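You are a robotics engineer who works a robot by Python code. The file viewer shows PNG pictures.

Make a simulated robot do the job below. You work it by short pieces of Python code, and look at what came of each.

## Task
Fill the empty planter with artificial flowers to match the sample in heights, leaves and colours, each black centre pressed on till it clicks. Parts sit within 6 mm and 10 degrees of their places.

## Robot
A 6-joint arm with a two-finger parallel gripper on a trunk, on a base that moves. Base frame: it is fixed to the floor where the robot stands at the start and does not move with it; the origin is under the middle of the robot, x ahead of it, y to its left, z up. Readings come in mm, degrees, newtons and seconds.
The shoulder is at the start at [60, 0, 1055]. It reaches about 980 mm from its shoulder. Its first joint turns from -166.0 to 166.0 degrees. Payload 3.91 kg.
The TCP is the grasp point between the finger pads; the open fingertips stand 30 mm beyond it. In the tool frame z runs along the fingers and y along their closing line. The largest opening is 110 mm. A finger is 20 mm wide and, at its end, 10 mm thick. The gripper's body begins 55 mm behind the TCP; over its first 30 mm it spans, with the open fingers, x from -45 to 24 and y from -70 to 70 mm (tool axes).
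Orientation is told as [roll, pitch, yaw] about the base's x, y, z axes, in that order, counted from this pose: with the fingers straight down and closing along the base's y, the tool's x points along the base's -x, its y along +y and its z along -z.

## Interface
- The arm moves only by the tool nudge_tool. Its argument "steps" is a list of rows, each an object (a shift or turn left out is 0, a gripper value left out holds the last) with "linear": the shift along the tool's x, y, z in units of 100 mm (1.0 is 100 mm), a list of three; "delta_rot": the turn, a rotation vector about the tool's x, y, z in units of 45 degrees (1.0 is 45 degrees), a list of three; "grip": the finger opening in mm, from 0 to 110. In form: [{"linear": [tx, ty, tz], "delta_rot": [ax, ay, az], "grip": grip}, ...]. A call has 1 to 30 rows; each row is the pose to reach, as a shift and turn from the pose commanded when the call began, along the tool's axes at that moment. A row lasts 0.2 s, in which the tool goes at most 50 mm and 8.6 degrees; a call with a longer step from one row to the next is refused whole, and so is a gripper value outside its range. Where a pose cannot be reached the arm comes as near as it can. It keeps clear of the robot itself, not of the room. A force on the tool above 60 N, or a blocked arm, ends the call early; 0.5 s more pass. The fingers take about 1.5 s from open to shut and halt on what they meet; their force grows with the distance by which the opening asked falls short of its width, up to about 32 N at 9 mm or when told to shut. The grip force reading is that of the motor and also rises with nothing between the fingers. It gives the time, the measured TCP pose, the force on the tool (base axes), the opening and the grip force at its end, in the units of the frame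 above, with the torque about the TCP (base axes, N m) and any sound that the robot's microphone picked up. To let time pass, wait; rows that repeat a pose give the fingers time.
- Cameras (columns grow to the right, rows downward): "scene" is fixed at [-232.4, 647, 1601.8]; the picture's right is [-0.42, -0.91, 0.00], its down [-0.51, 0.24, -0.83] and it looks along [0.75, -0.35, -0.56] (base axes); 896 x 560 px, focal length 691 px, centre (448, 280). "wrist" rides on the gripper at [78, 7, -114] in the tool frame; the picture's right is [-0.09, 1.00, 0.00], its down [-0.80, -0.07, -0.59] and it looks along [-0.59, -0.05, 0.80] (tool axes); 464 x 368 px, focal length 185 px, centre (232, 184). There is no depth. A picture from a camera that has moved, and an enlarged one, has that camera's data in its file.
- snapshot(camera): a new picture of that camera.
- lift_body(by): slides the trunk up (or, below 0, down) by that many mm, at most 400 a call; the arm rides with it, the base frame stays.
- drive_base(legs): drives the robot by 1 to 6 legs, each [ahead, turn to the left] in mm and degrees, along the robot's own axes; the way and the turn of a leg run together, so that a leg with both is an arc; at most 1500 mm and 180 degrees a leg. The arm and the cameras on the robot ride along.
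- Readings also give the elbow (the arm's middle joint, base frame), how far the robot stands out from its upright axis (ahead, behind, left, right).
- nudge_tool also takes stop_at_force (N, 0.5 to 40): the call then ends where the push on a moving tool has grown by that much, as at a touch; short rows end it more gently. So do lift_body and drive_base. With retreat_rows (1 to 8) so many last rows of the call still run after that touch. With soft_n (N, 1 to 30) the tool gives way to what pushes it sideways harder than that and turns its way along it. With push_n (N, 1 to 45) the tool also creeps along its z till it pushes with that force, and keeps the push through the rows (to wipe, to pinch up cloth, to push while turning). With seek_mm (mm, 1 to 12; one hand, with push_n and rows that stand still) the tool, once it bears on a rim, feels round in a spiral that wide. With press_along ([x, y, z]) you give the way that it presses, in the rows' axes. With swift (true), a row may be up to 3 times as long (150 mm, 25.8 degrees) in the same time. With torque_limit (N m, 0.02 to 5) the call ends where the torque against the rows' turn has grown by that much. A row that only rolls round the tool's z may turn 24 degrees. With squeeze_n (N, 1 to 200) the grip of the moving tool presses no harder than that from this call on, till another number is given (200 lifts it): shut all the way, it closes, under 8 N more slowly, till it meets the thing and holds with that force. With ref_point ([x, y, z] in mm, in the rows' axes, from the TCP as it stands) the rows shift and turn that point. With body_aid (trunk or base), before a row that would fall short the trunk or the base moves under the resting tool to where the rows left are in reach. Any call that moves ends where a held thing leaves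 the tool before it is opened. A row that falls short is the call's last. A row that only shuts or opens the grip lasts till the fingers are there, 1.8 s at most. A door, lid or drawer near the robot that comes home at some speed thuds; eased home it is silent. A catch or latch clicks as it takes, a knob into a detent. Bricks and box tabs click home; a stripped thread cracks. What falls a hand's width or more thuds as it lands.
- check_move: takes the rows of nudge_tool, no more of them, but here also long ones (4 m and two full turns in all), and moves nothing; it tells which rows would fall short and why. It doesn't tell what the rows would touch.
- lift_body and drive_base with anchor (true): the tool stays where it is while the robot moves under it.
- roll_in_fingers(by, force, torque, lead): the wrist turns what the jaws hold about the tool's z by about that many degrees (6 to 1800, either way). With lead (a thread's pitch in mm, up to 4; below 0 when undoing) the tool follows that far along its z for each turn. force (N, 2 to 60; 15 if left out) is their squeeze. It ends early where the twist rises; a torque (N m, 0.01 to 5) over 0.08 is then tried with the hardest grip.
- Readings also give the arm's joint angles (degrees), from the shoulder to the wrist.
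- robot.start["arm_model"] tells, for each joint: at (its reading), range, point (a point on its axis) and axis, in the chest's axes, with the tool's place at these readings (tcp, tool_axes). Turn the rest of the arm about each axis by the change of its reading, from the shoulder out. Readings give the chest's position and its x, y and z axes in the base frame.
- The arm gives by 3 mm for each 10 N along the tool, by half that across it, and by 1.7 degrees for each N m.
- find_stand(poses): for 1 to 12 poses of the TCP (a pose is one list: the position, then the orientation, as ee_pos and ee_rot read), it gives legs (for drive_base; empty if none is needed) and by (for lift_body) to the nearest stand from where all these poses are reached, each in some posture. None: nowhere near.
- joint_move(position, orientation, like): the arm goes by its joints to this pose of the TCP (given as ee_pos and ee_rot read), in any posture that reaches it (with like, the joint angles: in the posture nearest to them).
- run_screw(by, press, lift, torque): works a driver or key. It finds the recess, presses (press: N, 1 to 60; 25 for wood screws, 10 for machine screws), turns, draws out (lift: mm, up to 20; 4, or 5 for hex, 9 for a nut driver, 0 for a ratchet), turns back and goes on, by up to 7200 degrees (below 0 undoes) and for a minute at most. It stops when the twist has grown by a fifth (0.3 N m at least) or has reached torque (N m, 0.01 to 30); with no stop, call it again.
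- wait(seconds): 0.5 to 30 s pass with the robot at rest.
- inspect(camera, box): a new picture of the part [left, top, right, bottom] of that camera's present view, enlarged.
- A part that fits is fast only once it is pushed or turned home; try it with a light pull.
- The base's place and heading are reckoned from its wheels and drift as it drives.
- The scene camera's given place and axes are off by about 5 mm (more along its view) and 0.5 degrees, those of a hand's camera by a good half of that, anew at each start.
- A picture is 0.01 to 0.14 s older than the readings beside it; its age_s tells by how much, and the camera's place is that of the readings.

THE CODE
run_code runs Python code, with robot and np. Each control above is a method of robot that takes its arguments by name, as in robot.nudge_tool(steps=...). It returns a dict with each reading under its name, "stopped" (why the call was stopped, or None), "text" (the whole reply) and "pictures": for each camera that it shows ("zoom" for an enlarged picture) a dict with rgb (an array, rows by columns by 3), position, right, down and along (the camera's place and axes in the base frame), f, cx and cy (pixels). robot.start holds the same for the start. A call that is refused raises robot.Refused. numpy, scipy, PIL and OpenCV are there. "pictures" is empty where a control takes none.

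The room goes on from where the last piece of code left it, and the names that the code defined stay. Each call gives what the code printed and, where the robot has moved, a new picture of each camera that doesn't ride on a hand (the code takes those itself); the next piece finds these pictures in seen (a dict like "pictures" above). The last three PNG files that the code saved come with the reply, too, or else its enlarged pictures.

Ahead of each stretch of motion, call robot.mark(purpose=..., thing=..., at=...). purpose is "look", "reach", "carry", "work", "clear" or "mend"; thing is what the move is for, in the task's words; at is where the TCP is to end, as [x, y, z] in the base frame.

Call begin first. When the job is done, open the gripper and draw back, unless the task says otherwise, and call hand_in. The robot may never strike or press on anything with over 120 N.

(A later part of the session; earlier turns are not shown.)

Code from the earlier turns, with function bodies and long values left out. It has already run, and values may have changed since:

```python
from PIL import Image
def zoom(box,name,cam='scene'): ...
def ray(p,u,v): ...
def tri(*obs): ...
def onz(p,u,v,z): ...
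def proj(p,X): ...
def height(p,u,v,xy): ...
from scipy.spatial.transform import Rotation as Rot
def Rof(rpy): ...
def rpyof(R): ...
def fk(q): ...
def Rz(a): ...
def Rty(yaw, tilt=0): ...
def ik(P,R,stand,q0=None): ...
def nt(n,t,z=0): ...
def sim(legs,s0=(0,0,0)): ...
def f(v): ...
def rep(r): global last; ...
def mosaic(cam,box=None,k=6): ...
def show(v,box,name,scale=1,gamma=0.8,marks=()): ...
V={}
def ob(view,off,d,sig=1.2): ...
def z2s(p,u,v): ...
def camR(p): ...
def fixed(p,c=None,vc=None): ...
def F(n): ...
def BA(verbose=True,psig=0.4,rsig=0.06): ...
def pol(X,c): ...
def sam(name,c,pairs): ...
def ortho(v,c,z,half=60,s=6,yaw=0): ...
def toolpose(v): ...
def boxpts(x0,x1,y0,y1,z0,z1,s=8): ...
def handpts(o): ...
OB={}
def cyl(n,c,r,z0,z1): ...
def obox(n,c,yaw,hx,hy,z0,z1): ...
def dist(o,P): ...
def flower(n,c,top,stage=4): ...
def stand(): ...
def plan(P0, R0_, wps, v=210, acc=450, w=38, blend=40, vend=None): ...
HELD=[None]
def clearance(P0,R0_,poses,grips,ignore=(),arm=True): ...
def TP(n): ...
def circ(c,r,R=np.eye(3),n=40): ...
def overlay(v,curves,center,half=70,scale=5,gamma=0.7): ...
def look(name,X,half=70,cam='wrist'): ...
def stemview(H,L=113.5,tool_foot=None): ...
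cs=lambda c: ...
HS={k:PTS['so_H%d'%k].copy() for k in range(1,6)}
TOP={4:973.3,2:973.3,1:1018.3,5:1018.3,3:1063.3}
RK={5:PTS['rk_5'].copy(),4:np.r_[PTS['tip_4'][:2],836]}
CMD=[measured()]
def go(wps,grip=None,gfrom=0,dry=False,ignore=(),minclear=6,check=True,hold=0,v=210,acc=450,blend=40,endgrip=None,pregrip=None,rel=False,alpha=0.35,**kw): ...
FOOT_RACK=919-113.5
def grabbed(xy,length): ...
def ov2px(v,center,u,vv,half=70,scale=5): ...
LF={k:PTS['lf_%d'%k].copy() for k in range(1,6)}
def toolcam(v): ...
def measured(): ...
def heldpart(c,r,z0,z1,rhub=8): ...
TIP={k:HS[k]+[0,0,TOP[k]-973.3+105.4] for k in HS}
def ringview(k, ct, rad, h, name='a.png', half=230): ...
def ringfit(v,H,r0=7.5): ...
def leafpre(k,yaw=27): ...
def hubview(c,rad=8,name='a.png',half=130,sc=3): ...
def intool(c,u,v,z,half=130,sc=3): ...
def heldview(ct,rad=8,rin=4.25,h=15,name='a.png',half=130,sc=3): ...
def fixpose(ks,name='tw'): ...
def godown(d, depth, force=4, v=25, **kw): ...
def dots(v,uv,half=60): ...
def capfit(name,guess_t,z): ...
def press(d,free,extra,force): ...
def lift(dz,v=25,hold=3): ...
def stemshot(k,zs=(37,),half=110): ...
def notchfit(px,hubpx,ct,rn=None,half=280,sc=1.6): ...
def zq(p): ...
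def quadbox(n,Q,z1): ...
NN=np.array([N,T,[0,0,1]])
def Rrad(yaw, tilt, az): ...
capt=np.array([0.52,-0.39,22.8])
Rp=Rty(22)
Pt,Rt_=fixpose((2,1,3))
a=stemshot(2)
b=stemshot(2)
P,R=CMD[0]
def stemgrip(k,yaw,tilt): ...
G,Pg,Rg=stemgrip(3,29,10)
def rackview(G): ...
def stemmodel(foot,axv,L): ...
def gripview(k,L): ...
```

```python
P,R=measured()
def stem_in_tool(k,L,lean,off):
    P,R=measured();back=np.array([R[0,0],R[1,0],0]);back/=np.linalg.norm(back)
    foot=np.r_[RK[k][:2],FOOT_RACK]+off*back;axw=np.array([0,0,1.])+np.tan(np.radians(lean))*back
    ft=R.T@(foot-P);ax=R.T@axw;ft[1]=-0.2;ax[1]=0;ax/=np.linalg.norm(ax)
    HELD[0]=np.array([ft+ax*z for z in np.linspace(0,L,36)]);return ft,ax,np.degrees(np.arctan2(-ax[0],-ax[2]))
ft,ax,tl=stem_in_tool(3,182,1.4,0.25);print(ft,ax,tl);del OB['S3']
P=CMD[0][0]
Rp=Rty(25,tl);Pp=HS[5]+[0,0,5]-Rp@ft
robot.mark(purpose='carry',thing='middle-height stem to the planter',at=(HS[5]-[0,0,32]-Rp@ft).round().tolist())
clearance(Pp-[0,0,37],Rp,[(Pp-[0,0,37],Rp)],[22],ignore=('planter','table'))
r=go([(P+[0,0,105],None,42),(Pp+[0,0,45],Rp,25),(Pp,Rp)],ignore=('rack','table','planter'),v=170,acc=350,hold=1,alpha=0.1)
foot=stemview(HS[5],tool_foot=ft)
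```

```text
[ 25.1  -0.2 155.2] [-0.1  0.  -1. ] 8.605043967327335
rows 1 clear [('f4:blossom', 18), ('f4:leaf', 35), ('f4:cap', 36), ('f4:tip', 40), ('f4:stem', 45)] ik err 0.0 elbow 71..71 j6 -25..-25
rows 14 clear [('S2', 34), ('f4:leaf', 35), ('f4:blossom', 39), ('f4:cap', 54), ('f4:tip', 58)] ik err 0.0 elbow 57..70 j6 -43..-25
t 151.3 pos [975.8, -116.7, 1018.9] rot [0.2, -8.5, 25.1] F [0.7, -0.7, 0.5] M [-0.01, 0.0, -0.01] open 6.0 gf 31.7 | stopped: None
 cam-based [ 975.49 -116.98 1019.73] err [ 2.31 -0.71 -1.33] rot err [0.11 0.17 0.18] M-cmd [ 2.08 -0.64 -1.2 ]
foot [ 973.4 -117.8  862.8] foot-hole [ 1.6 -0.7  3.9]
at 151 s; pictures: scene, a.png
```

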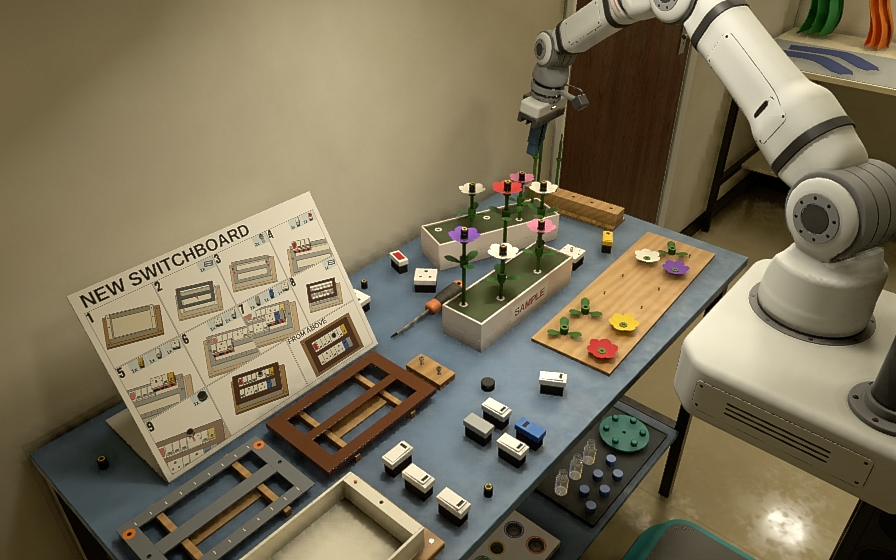

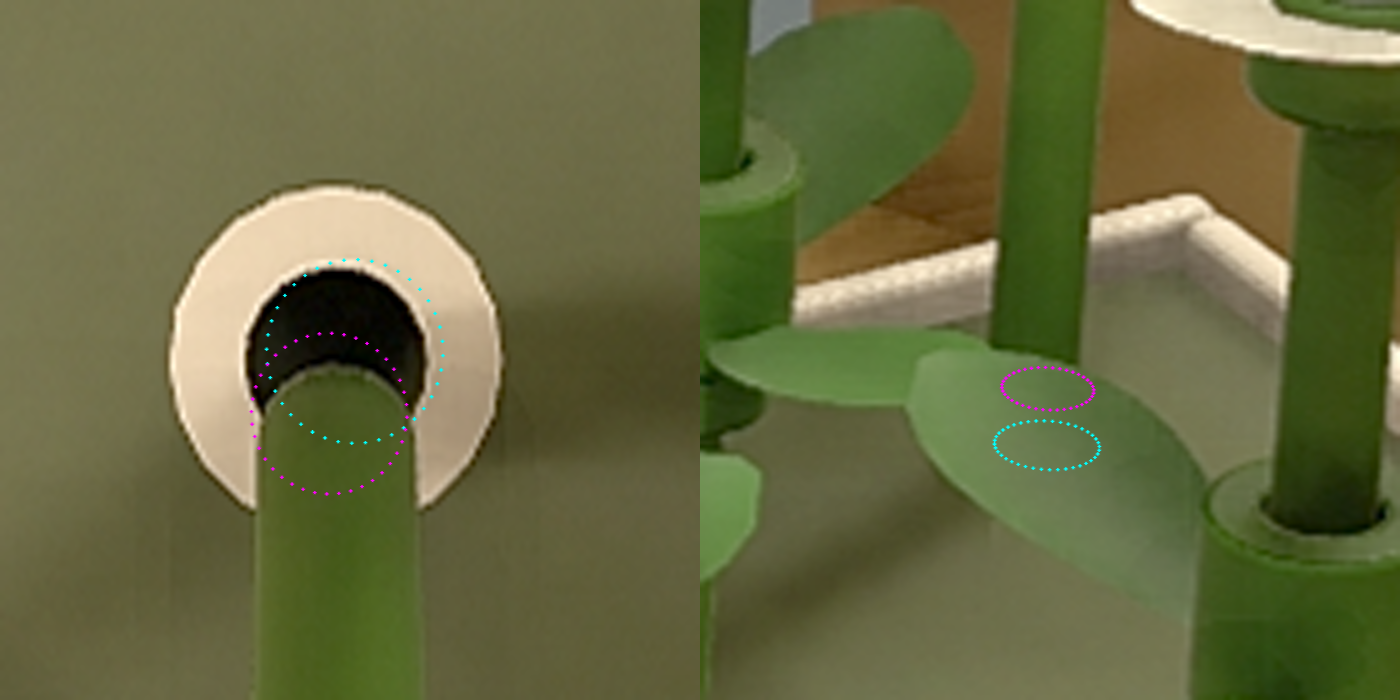

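```python
w=F('tw');H=HS[5]
a=onz(w,*ov2px(w,H,335,359),H[2])
for h in (3.9,5,6): b=onz(w,*ov2px(w,H,335,442),H[2]+h);print(h,np.round((a-b)*[1,1,0],2))
d=-1.9*np.array([0.906,0.423,0])+np.array([0,0.05,0])
CMD[0]=(np.r_[(H-d-Rp@ft)[:2],CMD[0][0][2]],CMD[0][1])
r=godown(d,38.5,force=5)
P,R=measured();print('foot',P+R@ft-H)
```

```text
3.9 [-2.1 -0.7 -0. ]
5 [-1.7 -0.6 -0. ]
6 [-1.4 -0.4 -0. ]
t 153.4 pos [972.0, -117.5, 983.5] rot [0.1, -8.6, 25.1] F [0.1, 0.7, 3.3] M [-0.03, 0.04, 0.01] open 6.0 gf 32.4 | stopped: None
 cam-based [ 971.99 -117.29  983.76] err [-1.18 -1.02  1.33] rot err [0.16 0.03 0.11] M-cmd [-1.18 -1.02  1.33]
foot [ -1.3  -0.6 -32.3]
at 153 s; pictures: scene
```

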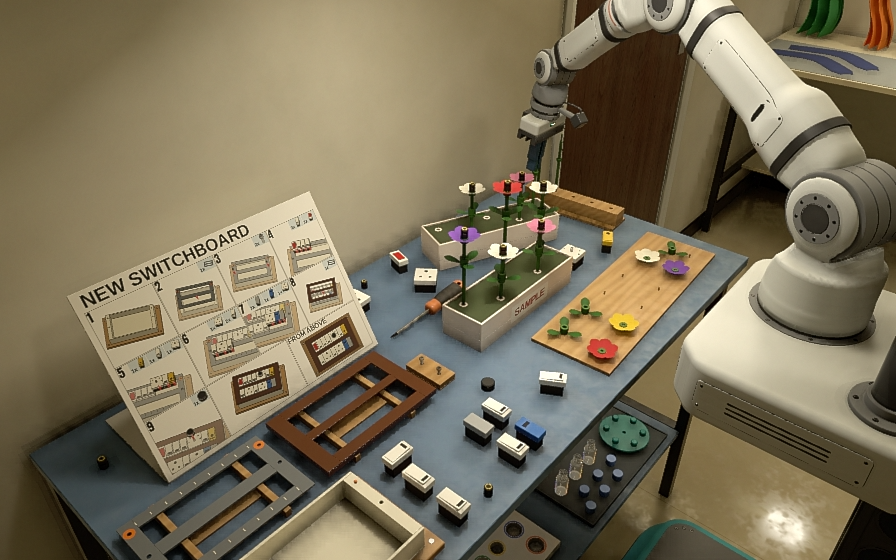

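```python
HELD[0]=None;flower('f5',HS[5],TOP[5],1);P,R=CMD[0]
robot.mark(purpose='clear',thing='middle-height stem in the planter',at=(P+[0,0,75]).round().tolist())
r=go([],endgrip=22)
G,Pg,Rg=stemgrip(2,29,20)
robot.mark(purpose='reach',thing='second middle-height stem in the rack',at=Pg.round().tolist())
r=go([(P+[0,0,90],None,24),(Pg+[0,0,85]+Rg@[30,0,0],Rg,45),(Pg,Rg)],ignore=('S2','f5'),v=170,acc=380,hold=1,alpha=0.15)
rackview(G)
```

```text
t 154.2 pos [972.3, -117.4, 981.5] rot [0.2, -8.6, 25.1] F [0.8, -0.8, 1.0] M [-0.03, -0.01, -0.02] open 22.2 gf 0.1 | stopped: None
 cam-based [ 972.25 -117.11  981.82] err [-0.93 -0.84 -0.61] rot err [ 0.18 -0.01  0.14] M-cmd [-0.93 -0.84 -0.61]
  ['mean force: [0.02, -0.16, 1.86]']
rows 14 clear [('f4:blossom', 18), ('S1', 27), ('f4:cap', 36), ('f4:leaf', 39), ('f4:tip', 40)] ik err 0.0 elbow 53..71 j6 -49..-25
t 157.5 pos [1049.2, -233.9, 962.0] rot [-0.1, -19.9, 28.9] F [-0.4, -1.0, 0.0] M [-0.03, -0.03, -0.01] open 22.2 gf 0.1 | stopped: None
 cam-based [1049.12 -234.14  962.41] err [-0.17 -0.97  0.32] rot err [-0.1   0.12 -0.11] M-cmd [-0.14 -0.82  0.27]
stem in tool [-0.5  0.8 15.5]
at 158 s; pictures: scene, a.png
```

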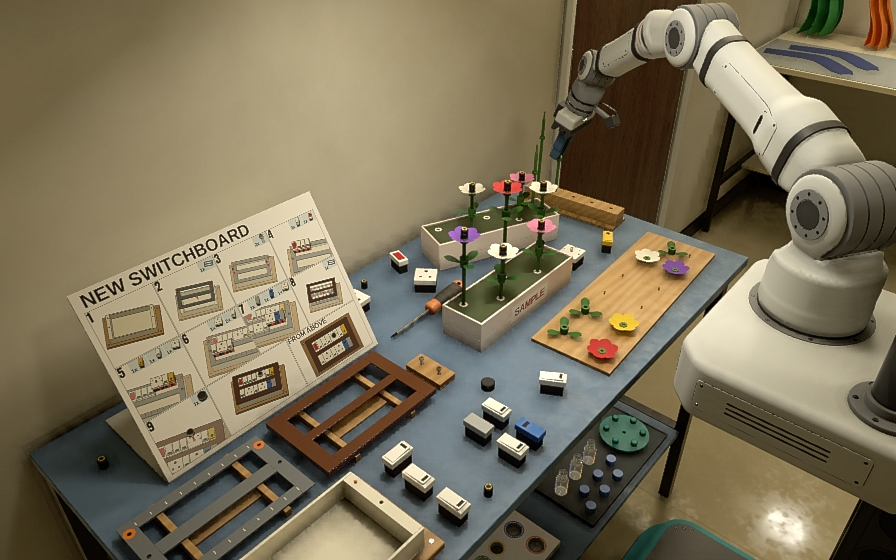

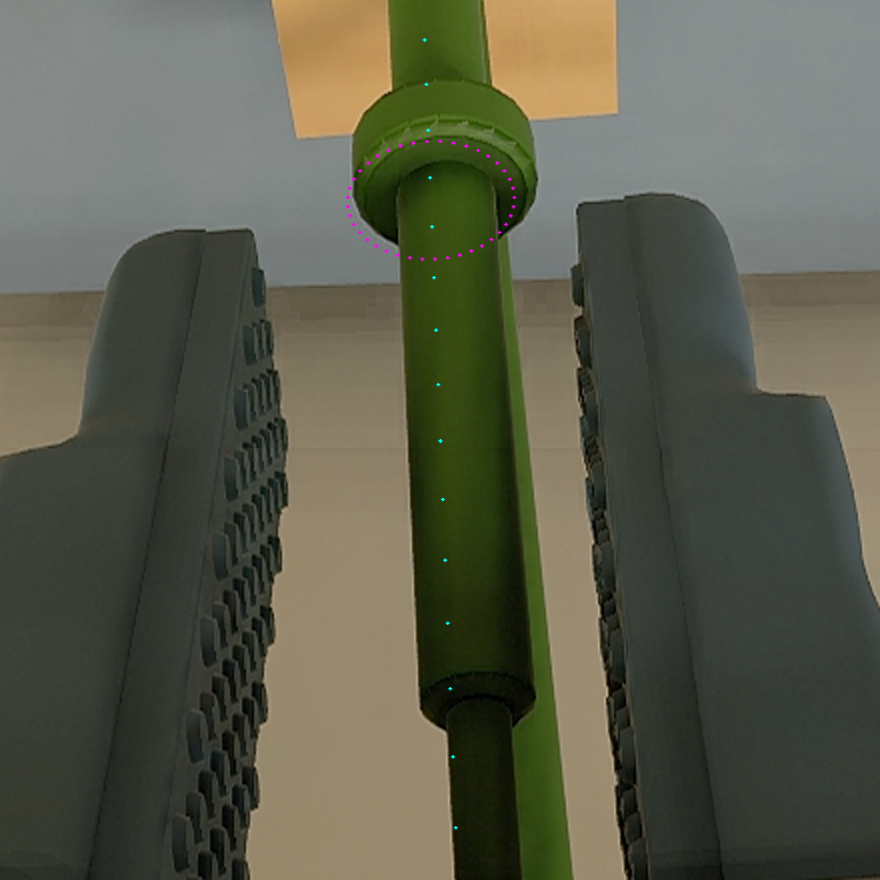

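```python
P,R=CMD[0]
r=go([(P+R@[0,0.9,0],None)],check=False,v=10,endgrip=0,alpha=0)
c=gripview(2,182)
```

```text
t 158.4 pos [1048.7, -233.5, 961.7] rot [-0.1, -19.9, 28.9] F [-0.2, 0.1, -0.8] M [-0.01, 0.0, -0.02] open 6.1 gf 32.3 | stopped: None
 cam-based [1048.17 -233.29  961.53] err [-0.65 -0.76 -0.61] rot err [-0.15  0.09 -0.16] M-cmd [-0.65 -0.76 -0.61]
at 158 s; pictures: scene, a.png
```

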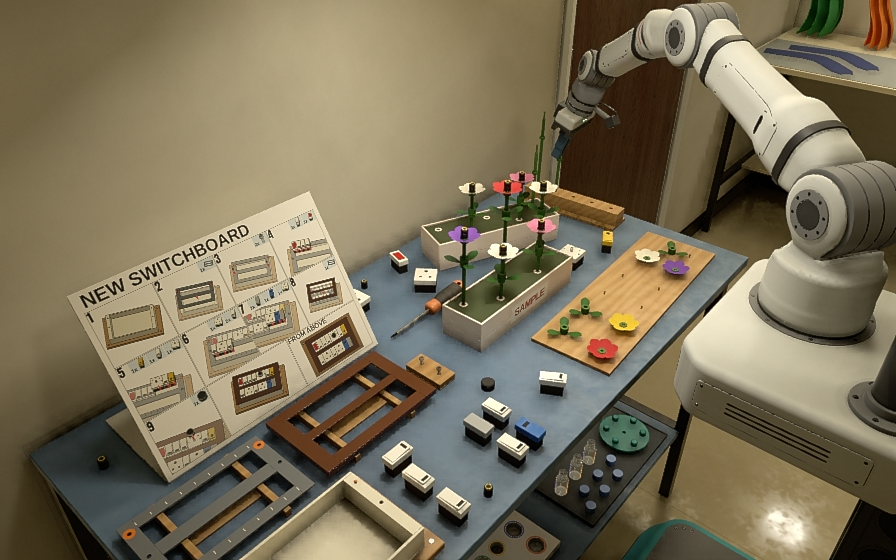

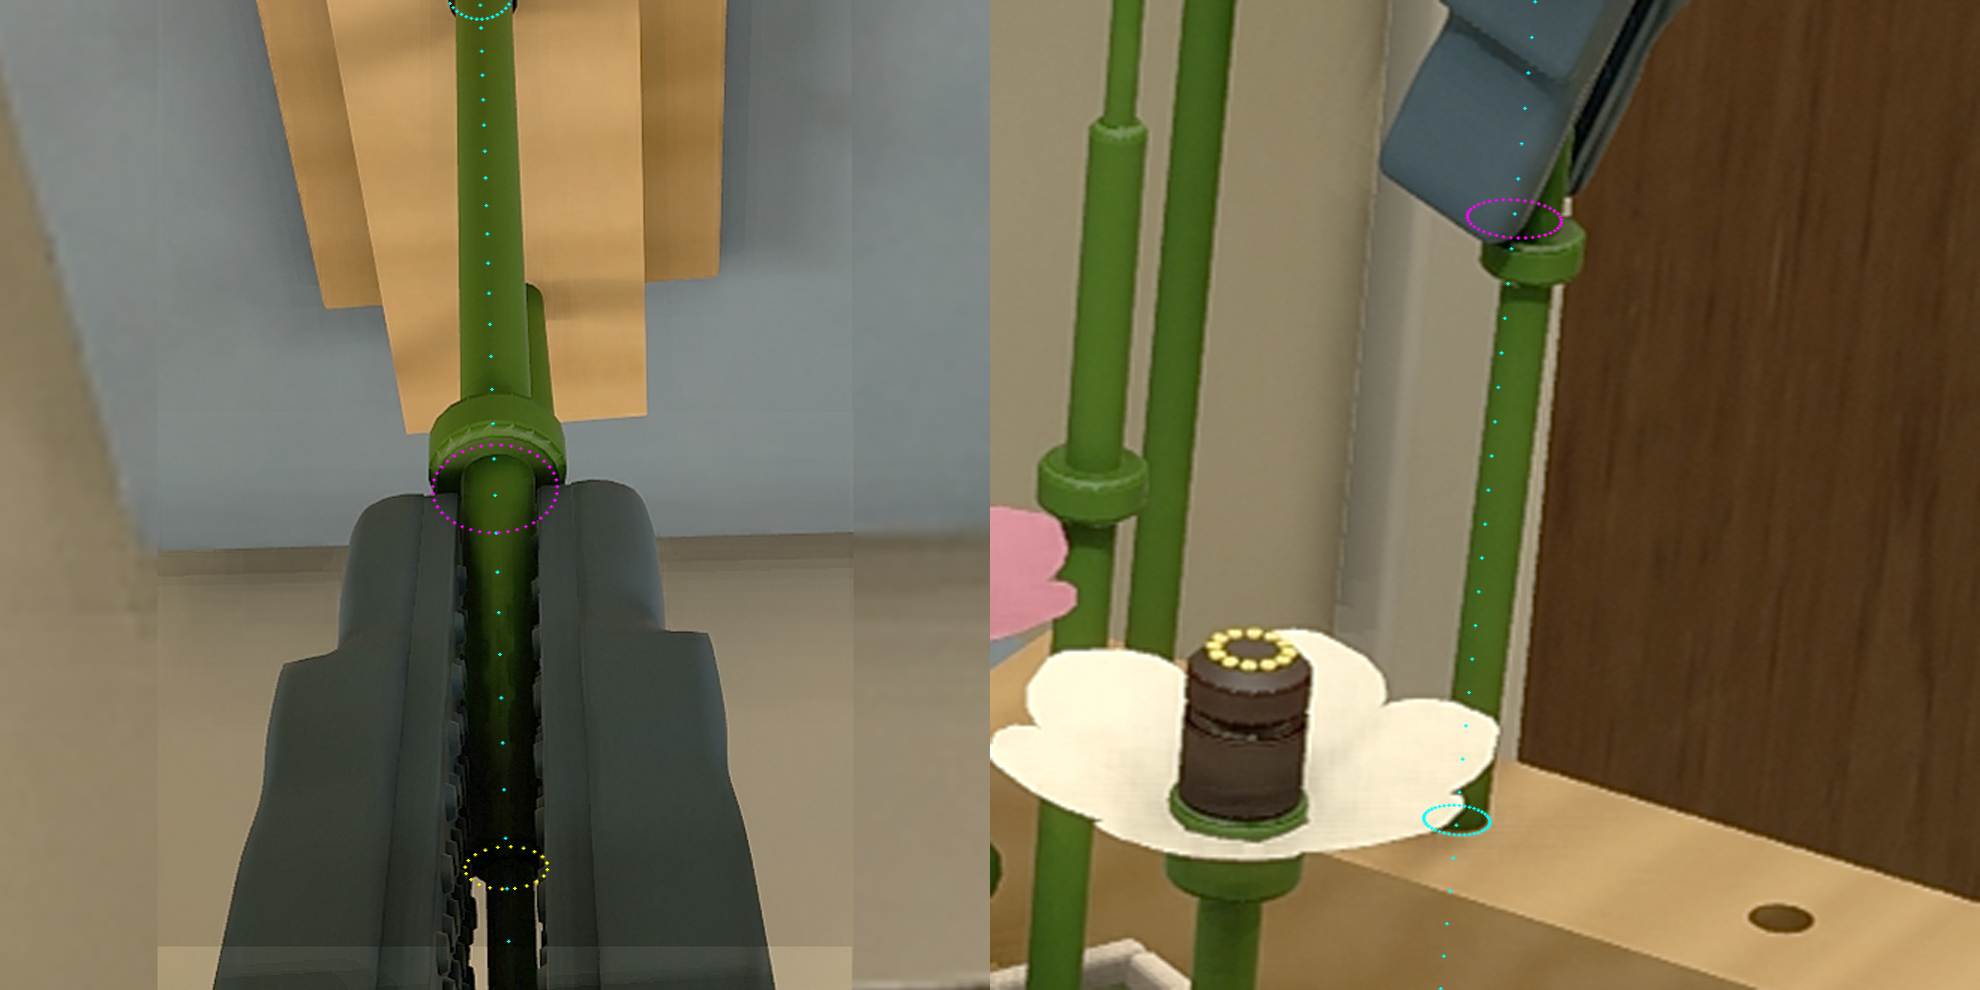

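```python
ft,ax,tl=stem_in_tool(2,182,1.5,0.0);print(ft,ax,tl);del OB['S2']
P=CMD[0][0]
Rp=Rty(5,tl);Pp=HS[1]+[0,0,5]-Rp@ft
robot.mark(purpose='carry',thing='second middle-height stem to the planter',at=(HS[1]-[0,0,32]-Rp@ft).round().tolist())
for yw in (-15,-5,5,15):
    Rq=Rty(yw,tl);Pq=HS[1]-[0,0,32]-Rq@ft;clearance(Pq,Rq,[(Pq,Rq)],[22],ignore=('planter','table'))
wp=[(P+[0,0,112],None,42),(np.array([1015,-100,1075]),Rty(20,tl),70),(np.array([990,60,1075]),Rp,50),(Pp+[0,0,48],Rp,25),(Pp,Rp)]
go(wp,ignore=('rack','table','planter'),v=180,acc=350,dry=True)
```

```text
[ 47.1  -0.2 148.9] [-0.3  0.  -0.9] 18.32811813018365
rows 1 clear [('f2:blossom', 16), ('wall', 29), ('f2:leaf', 35), ('f2:cap', 35), ('f2:tip', 39)] ik err 0.0 elbow 65..65 j6 52..52
rows 1 clear [('f2:blossom', 16), ('f2:leaf', 35), ('f2:cap', 36), ('wall', 37), ('f2:tip', 39)] ik err 0.0 elbow 67..67 j6 40..40
rows 1 clear [('f2:blossom', 18), ('f2:leaf', 35), ('f2:cap', 37), ('f2:tip', 41), ('f2:stem', 45)] ik err 0.0 elbow 68..68 j6 26..26
rows 1 clear [('f2:blossom', 21), ('f2:leaf', 35), ('f2:cap', 39), ('f2:tip', 43), ('f2:stem', 48)] ik err 0.0 elbow 69..69 j6 11..11
rows 19 clear [('f2:leaf', 23), ('S1', 28), ('f2:blossom', 31), ('f4:leaf', 44), ('f5:stem', 44)] ik err 0.0 elbow 53..68 j6 -48..25
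at 158 s; pictures: none, as the robot has not moved
```

```python
Rp=Rty(20,tl);Pp=HS[1]+[0,0,5]-Rp@ft
wp=[(P+[0,0,112],None,42),(np.array([1015,-100,1075]),Rty(25,tl),70),(np.array([995,70,1075]),Rp,45),(Pp+[0,0,48],Rp,25),(Pp,Rp)]
r=go(wp,ignore=('rack','table','planter'),v=180,acc=350,hold=1,alpha=0.1)
foot=stemview(HS[1],tool_foot=ft)
```

```text
rows 20 clear [('S1', 28), ('f2:leaf', 28), ('f2:blossom', 36), ('f5:stem', 45), ('f4:leaf', 46)] ik err 0.0 elbow 53..69 j6 -48..3
t 162.8 pos [958.5, 121.0, 1019.3] rot [0.2, -18.7, 20.2] F [0.1, -0.8, -0.6] M [0.02, 0.01, -0.03] open 6.1 gf 32.2 | stopped: None
 cam-based [ 958.72  121.49 1019.69] err [-0.71 -1.08 -0.24] rot err [ 0.21 -0.23  0.28] M-cmd [-0.64 -0.97 -0.22]
foot [961.5 122.9 863.5] foot-hole [ 0.  -0.2  4.7]
at 163 s; pictures: scene, a.png
```

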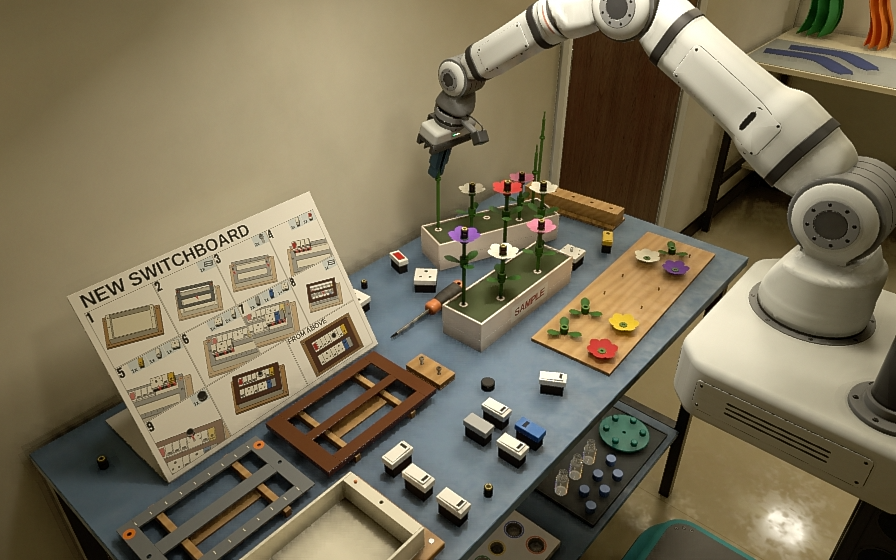

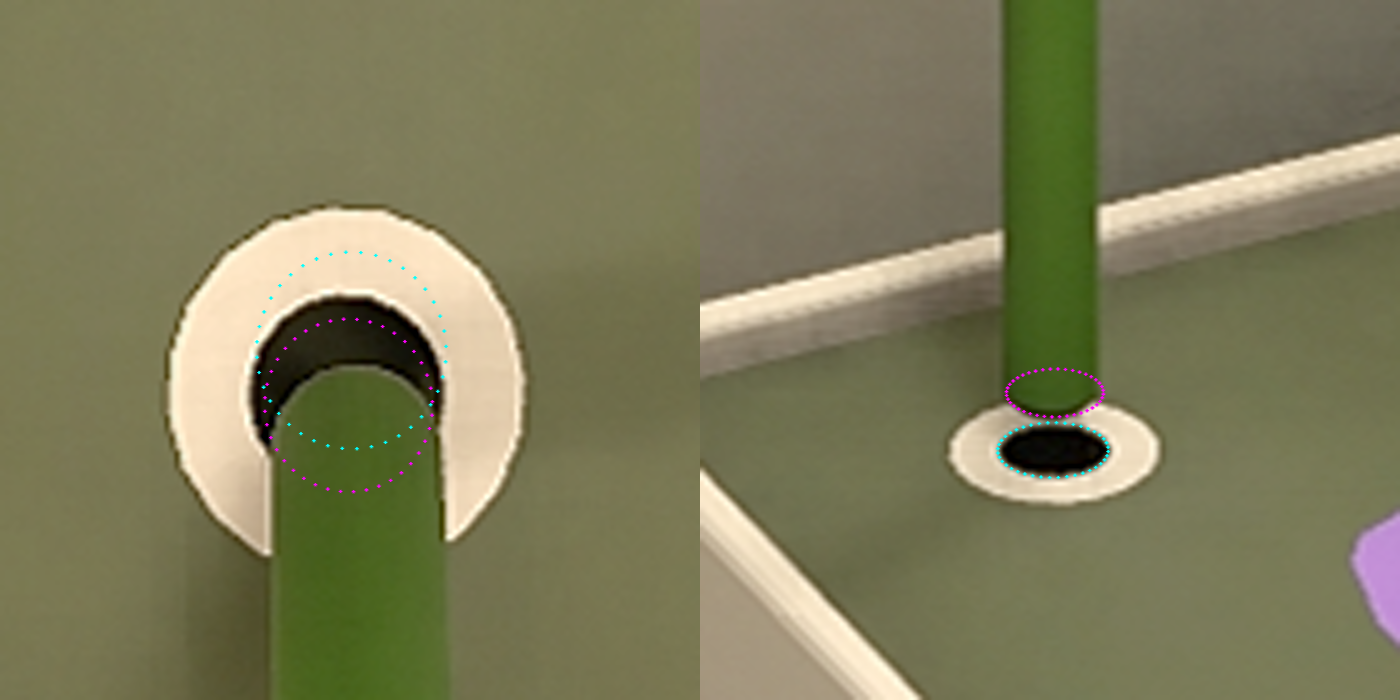

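```python
H=HS[1];d=np.array([0.0,-0.3,0])
r=godown(d,38.5,force=5)
P,R=measured();print('foot',P+R@ft-H)
s=look('ts',[HS[1]+[0,0,87],HS[5]+[0,0,87],HS[5]+[0,0,150]],cam='scene')
Image.fromarray(np.hstack([overlay(s,stemmodel(HS[k]-[0,0,32],np.array([0,0,1.]),182.4),HS[k]+[0,0,110],half=130,scale=3) for k in (1,5)])).save('a.png')
```

```text
t 164.9 pos [958.7, 121.2, 983.5] rot [0.2, -18.6, 20.2] F [-0.8, -0.1, 2.6] M [-0.02, 0.06, -0.04] open 6.1 gf 31.8 | stopped: None
 cam-based [958.8  121.38 983.29] err [-0.57 -0.78  1.89] rot err [ 0.21 -0.21  0.24] M-cmd [-0.57 -0.78  1.89]
foot [ -0.   -0.5 -31.6]
at 165 s; pictures: scene, a.png
```

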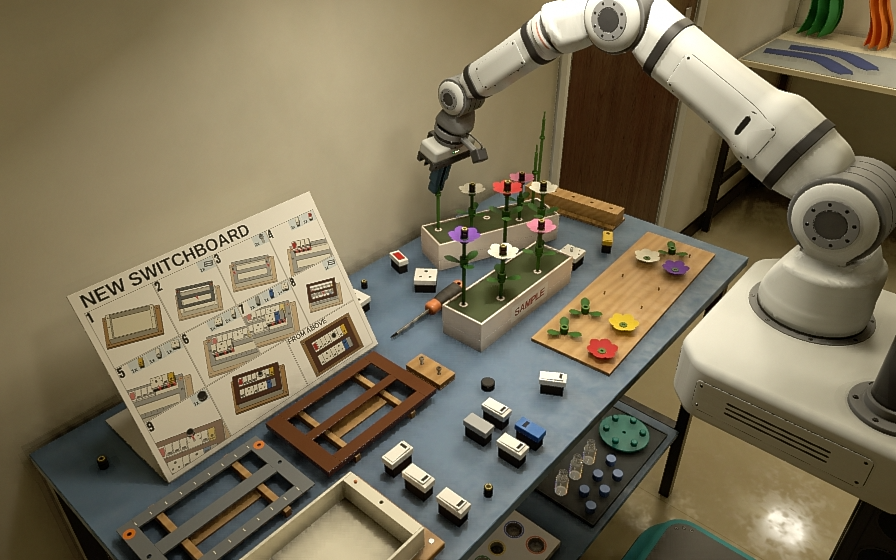

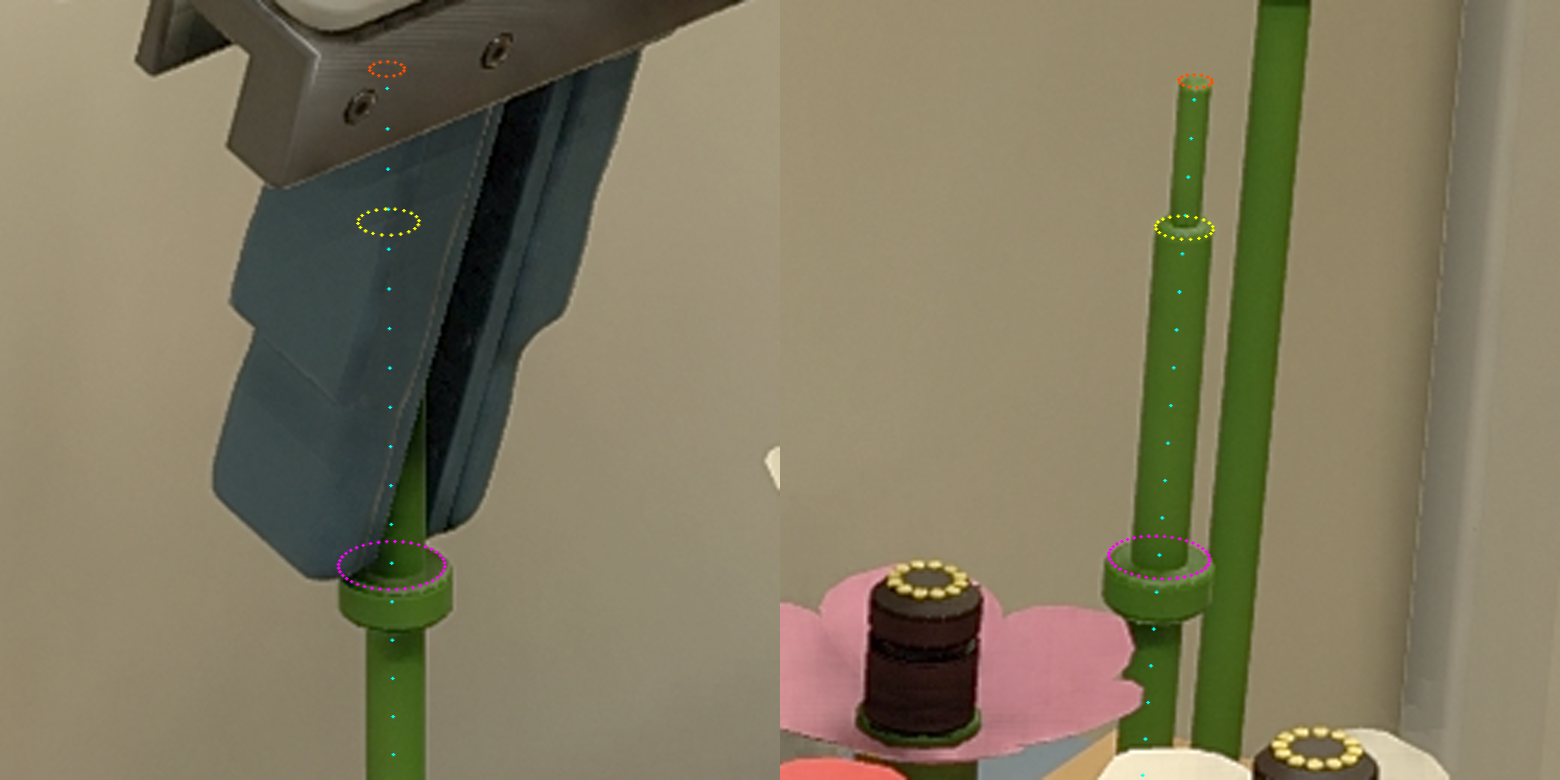

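```python
HELD[0]=None;flower('f1',HS[1],TOP[1],1);P,R=CMD[0]
robot.mark(purpose='clear',thing='second middle-height stem in the planter',at=(P+[0,0,75]).round().tolist())
r=go([],endgrip=19.5)
Pg,Rg=leafpre(1)
robot.mark(purpose='reach',thing='leaves for the purple flower',at=Pg.round().tolist())
wp=[(P+[0,0,145],None,75),(np.array([640,45,1135]),Rg,75),(Pg+[0,0,190],Rg,60),(Pg+[0,0,9],Rg)]
r=go(wp,ignore=('f1','L1'),hold=1,alpha=0.15,minclear=15)
w=hubview(LF[1])
```

```text
t 165.7 pos [959.5, 122.3, 981.1] rot [0.1, -18.4, 20.0] F [-0.1, -0.1, -0.2] M [0.03, 0.02, -0.02] open 19.9 gf 0.1 | stopped: None
 cam-based [959.11 122.   981.3 ] err [-0.26 -0.16 -0.11] rot err [ 0.05 -0.02  0.04] M-cmd [-0.26 -0.16 -0.11]
  ['mean force: [-0.04, -0.02, 1.37]']
rows 22 clear [('board', 20), ('f2:blossom', 23), ('L2', 24), ('table', 30), ('s_pink:leaf', 35)] ik err 0.0 elbow 68..135 j6 2..3
t 170.5 pos [592.3, 23.9, 853.2] rot [-0.1, 0.1, 26.8] F [0.1, -1.0, -0.1] M [0.01, 0.01, 0.0] open 19.9 gf 0.0 | stopped: None
 cam-based [592.15  23.75 854.19] err [-0.55 -0.03  0.4 ] rot err [-0.13  0.09 -0.21] M-cmd [-0.47 -0.03  0.34]
predicted in tool [-7.3 -0.1 36.1]
at 170 s; pictures: scene, a.png
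```

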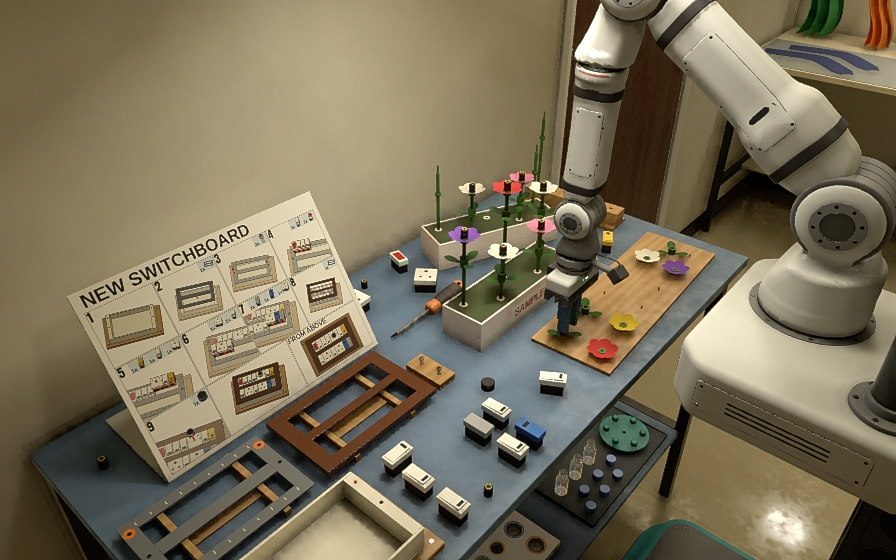

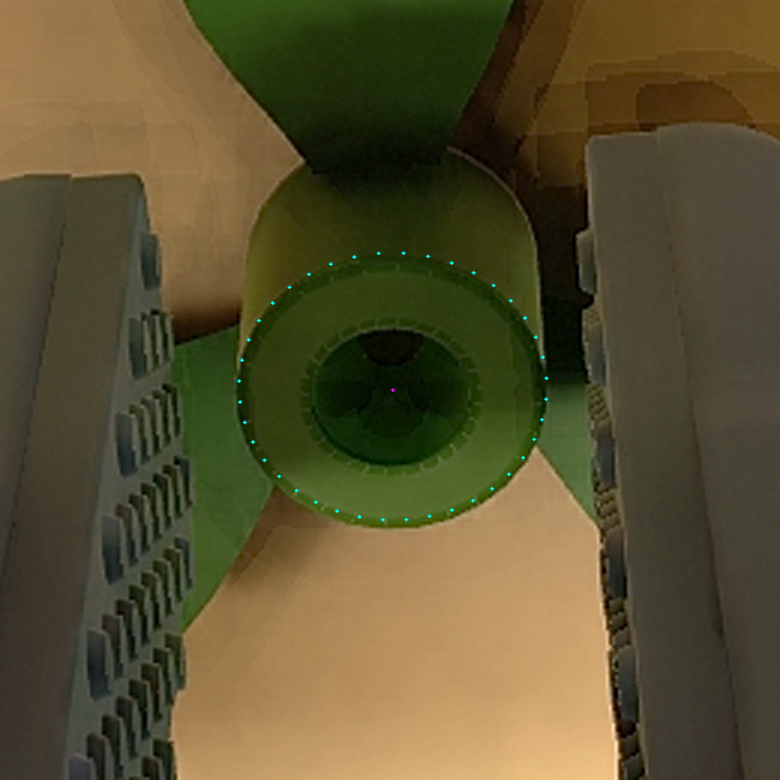

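```python
ht=intool(LF[1],392,397,35.3);print(ht)
P,R=CMD[0];hubt=np.array([-6.4,-0.15,26.5])
r=go([(P+R@(ht-hubt),None)],check=False,v=30,acc=150,hold=1,endgrip=0,squeeze_n=20,alpha=0.1)
heldview(hubt)
```

```text
[-7.2 -0.1 35.3]
t 172.1 pos [591.4, 24.4, 846.0] rot [-0.1, 0.1, 26.9] F [-0.7, 0.2, 3.9] M [0.01, -0.03, -0.02] open 14.6 gf 19.2 | stopped: None
 cam-based [591.93  24.03 846.03] err [-1.41 -0.12  0.98] rot err [-0.14  0.04 -0.05] M-cmd [-1.41 -0.12  0.98]
  ['mean force: [0.61, 0.12, 3.1]']
at 172 s; pictures: scene, a.png
```

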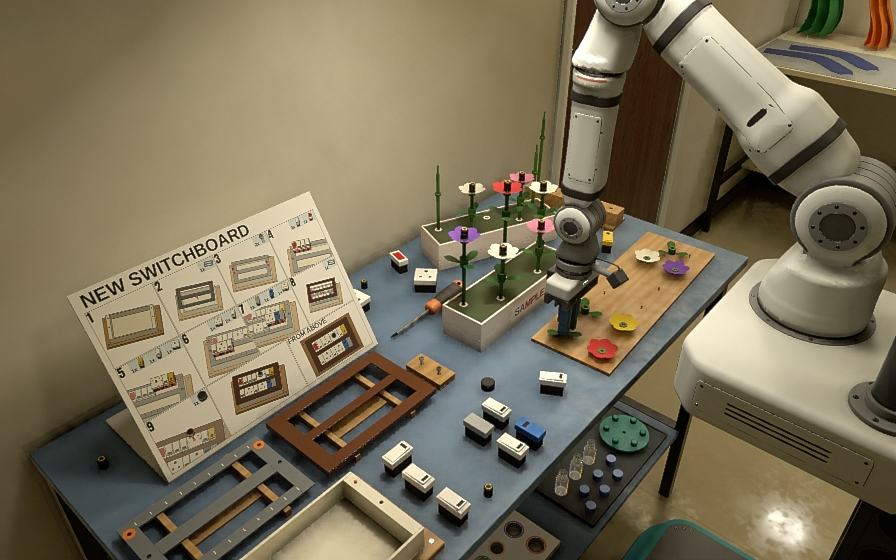

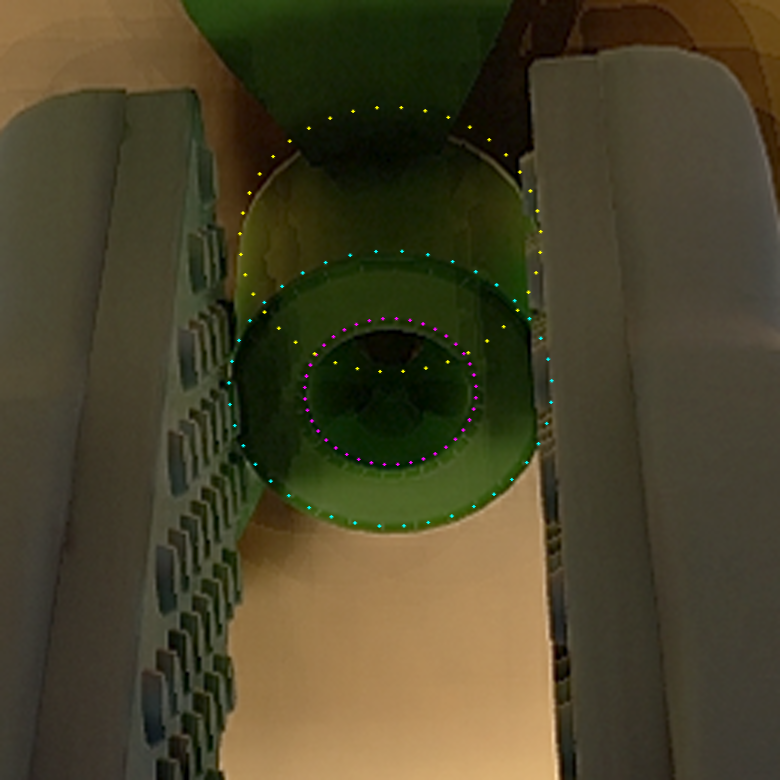

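```python
hubt=np.array([-6.7,-0.15,26.3]);HELD[0]=heldpart(hubt,37,1,15);del OB['L1']
P=CMD[0][0]
Rp=Rty(-27.2);Pp=TIP[1]+[0,0,15+6]-Rp@hubt
robot.mark(purpose='carry',thing='leaves onto the purple flower stem',at=(HS[1]+[0,0,102]-Rp@hubt).round().tolist())
wp=[(P+[0,0,200],None,60),(np.array([625,35,1140]),Rty(20),70),(Pp+[0,0,85],Rp,65),(Pp,Rp)]
r=go(wp,ignore=('board','f1','L2','table'),hold=1,alpha=0.1,minclear=15)
bot=ringview(1,hubt,8,15)
Pt,Rt_=fixpose((1,));d=(TIP[1]-(Pt+Rt_@(hubt+[0,0,15])))*[1,1,0];print('correction',np.round(d,2),'cmd',np.round(CMD[0][0]-Pt,2))
```

```text
rows 22 clear [('wall', 12), ('Bred', 21), ('s_pink:leaf', 34), ('s_red:cap', 37), ('arm>wall', 38)] ik err 0.0 elbow 41..134 j6 3..50
Traceback (most recent call last):
  File "code87", line 7, in <module>
    r=go(wp,ignore=('board','f1','L2','table'),hold=1,alpha=0.1,minclear=15)
  File "code31", line 14, in go
    if not dry and (c<minclear or e>1): raise Exception('not clear')
                                        ^^^^^^^^^^^^^^^^^^^^^^^^^^^^
Exception: not clear
at 172 s; pictures: none, as the robot has not moved
```

```python
zw=zoom([660,185,740,250],'a.png');zv=zoom([0,400,130,500],'b.png')
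show(V['w1'],[500,850,1300,1500],'c.png')
```

```text
a.png (560, 896, 3) 5951.9 -1723.1 818.5
b.png (560, 896, 3) 3868.7 2508.8 -672.0
at 172 s; pictures: a.png, b.png, c.png
```

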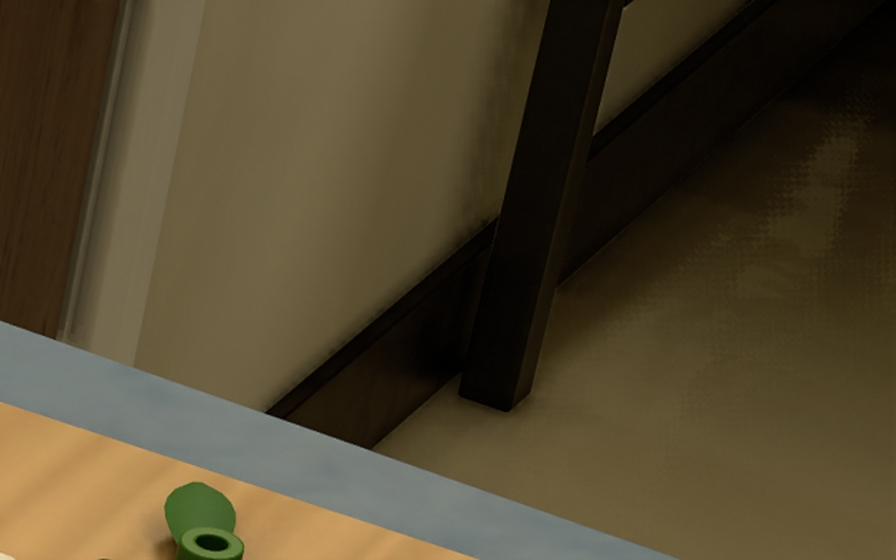

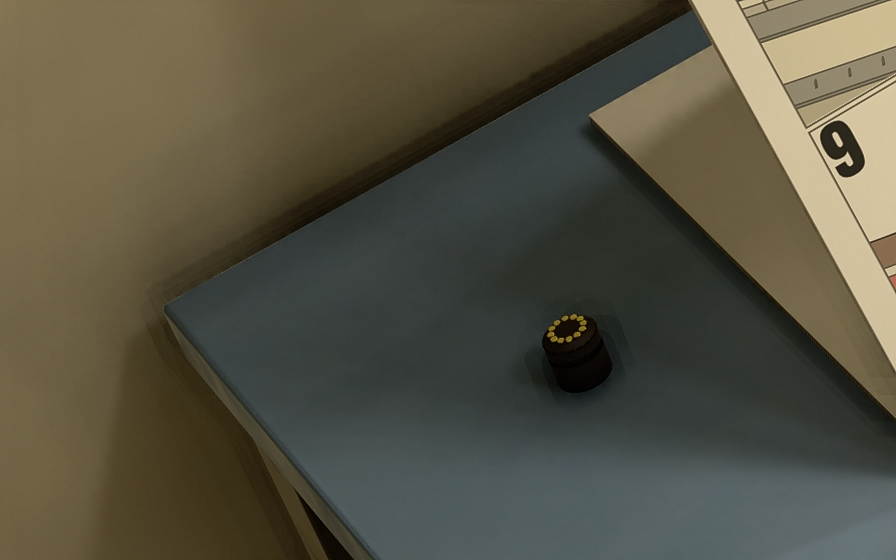

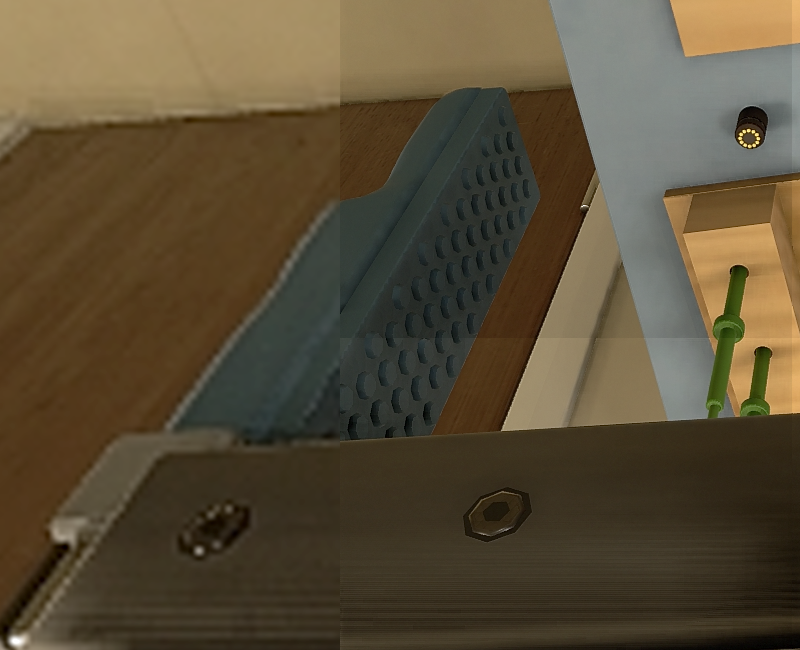

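```python
for u in [(372,448),(457,372),(560,287),(700,165)]: print('skirting',onz(zq(zw),*u,0)@NN.T)
print('door',onz(F('w1'),500+560,850+90,0)@NN.T,onz(F('w2'),960+10,120+659,0)@NN.T,'frame',onz(F('w2'),960+195,120+641,0)@NN.T)
```

```text
skirting [ 1040.4 -2105.9     0. ]
skirting [ 1042.7 -2213.4     0. ]
skirting [ 1042.1 -2342.3     0. ]
skirting [ 1044.6 -2535.6     0. ]
door [ 1048.3 -1023.5     0. ] [ 1045.  -1087.5     0. ] frame [1026.9 -894.8    0. ]
at 172 s; pictures: none, as the robot has not moved
```

```python
obox('wall',nt(1140,0),24,100,2000,0,2500)
r=go(wp,ignore=('board','f1','L2','table'),hold=1,alpha=0.1,minclear=15)
bot=ringview(1,hubt,8,15)
Pt,Rt_=fixpose((1,));d=(TIP[1]-(Pt+Rt_@(hubt+[0,0,15])))*[1,1,0];print('correction',np.round(d,2),'cmd',np.round(CMD[0][0]-Pt,2))
```

```text
rows 22 clear [('Bred', 21), ('wall', 32), ('s_pink:leaf', 34), ('s_red:cap', 37), ('s_white1:leaf', 38)] ik err 0.0 elbow 41..134 j6 3..50
t 176.8 pos [955.2, 125.8, 1055.2] rot [0.2, 0.2, -27.1] F [-0.8, 0.3, 0.5] M [0.04, -0.01, -0.01] open 14.6 gf 18.8 | stopped: None
 cam-based [ 954.59  125.85 1055.65] err [-0.97 -0.43 -0.83] rot err [0.22 0.11 0.12] M-cmd [-0.87 -0.39 -0.75]
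bottom - tip [-1.  -0.3  5.1]
[([-0.43, -1.81], 55)]
correction [ 1.1 -1.6 -0. ] cmd [ 0.9 -1.5  0.8]
at 177 s; pictures: scene, a.png
```

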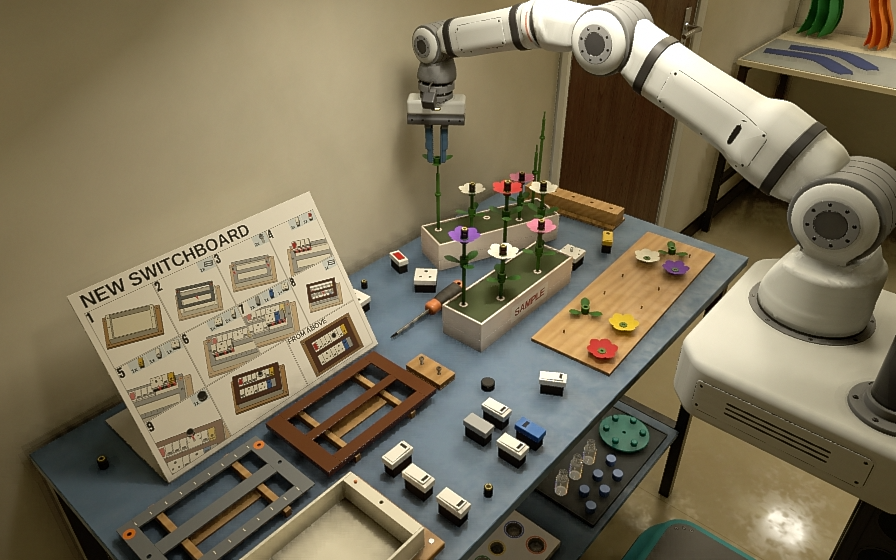

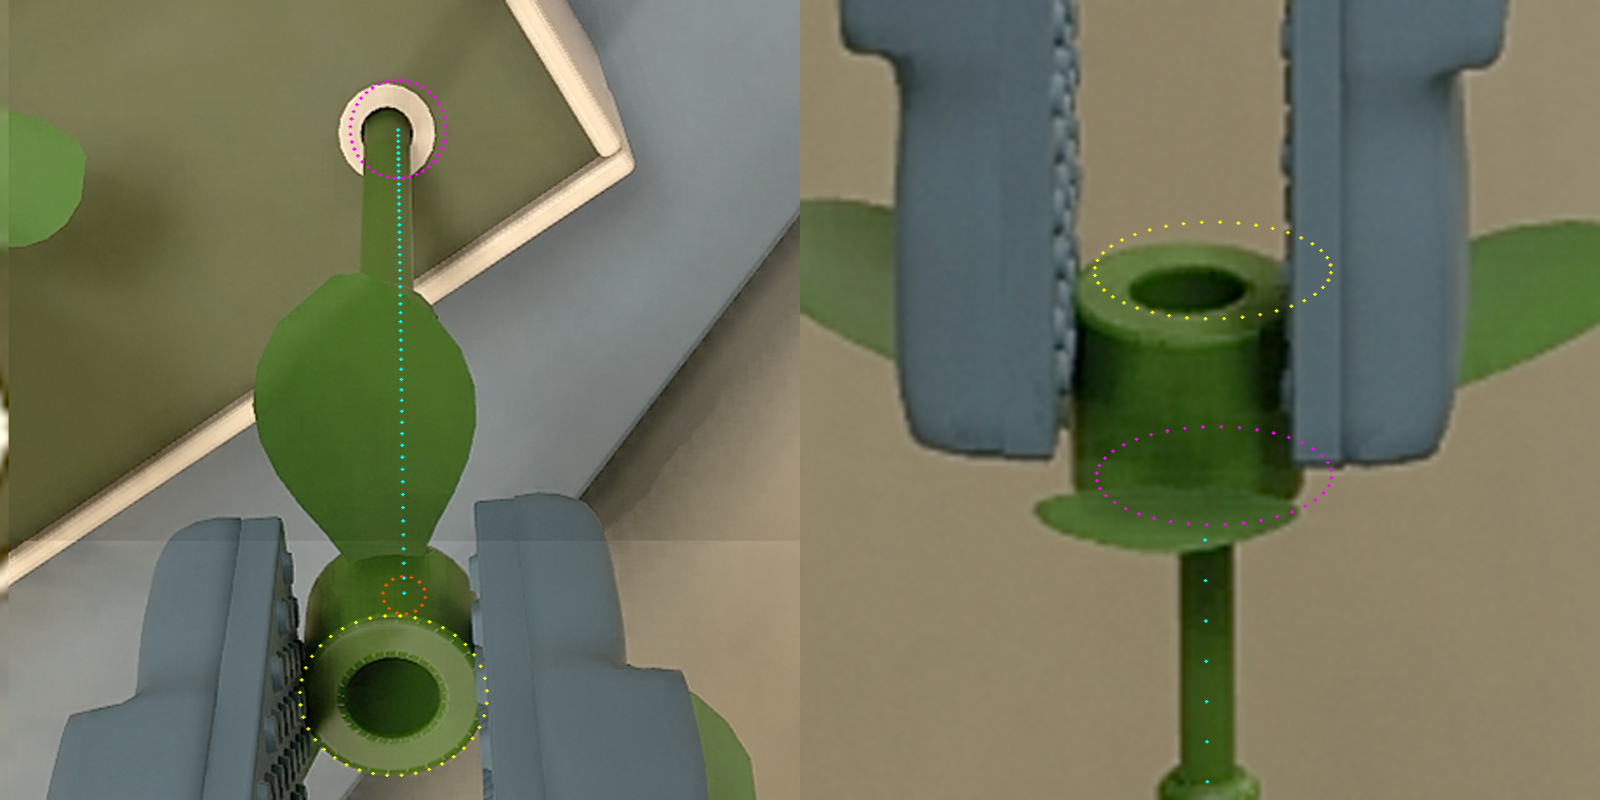

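```python
d=np.array([1.0,-1.65,0]);CMD[0]=(np.r_[Pt[:2],CMD[0][0][2]-1],CMD[0][1])
r=godown(d,70)
P,R=measured();print('hub top above soil',P+R@hubt-HS[1])
```

```text
t 180.6 pos [956.4, 123.8, 987.4] rot [0.2, 0.2, -27.1] F [0.4, 0.3, 1.0] M [0.0, 0.06, 0.0] open 14.6 gf 18.7 | stopped: stopped in row 15: the force on the tool changed by as much as was asked; the commanded pose now lies on the row's line, as far along as the tool got
 cam-based [955.87 124.05 988.2 ] err [ 0.34 -2.    2.8 ] rot err [0.2  0.08 0.09] M-cmd [0. 0. 0.]
  ["stopped in row 15: the force on the tool changed by as much as was asked; the commanded pose now lies on the row's line, as far along as the tool got"]
hub top above soil [  0.3  -2.1 103.1]
at 181 s; pictures: scene
```

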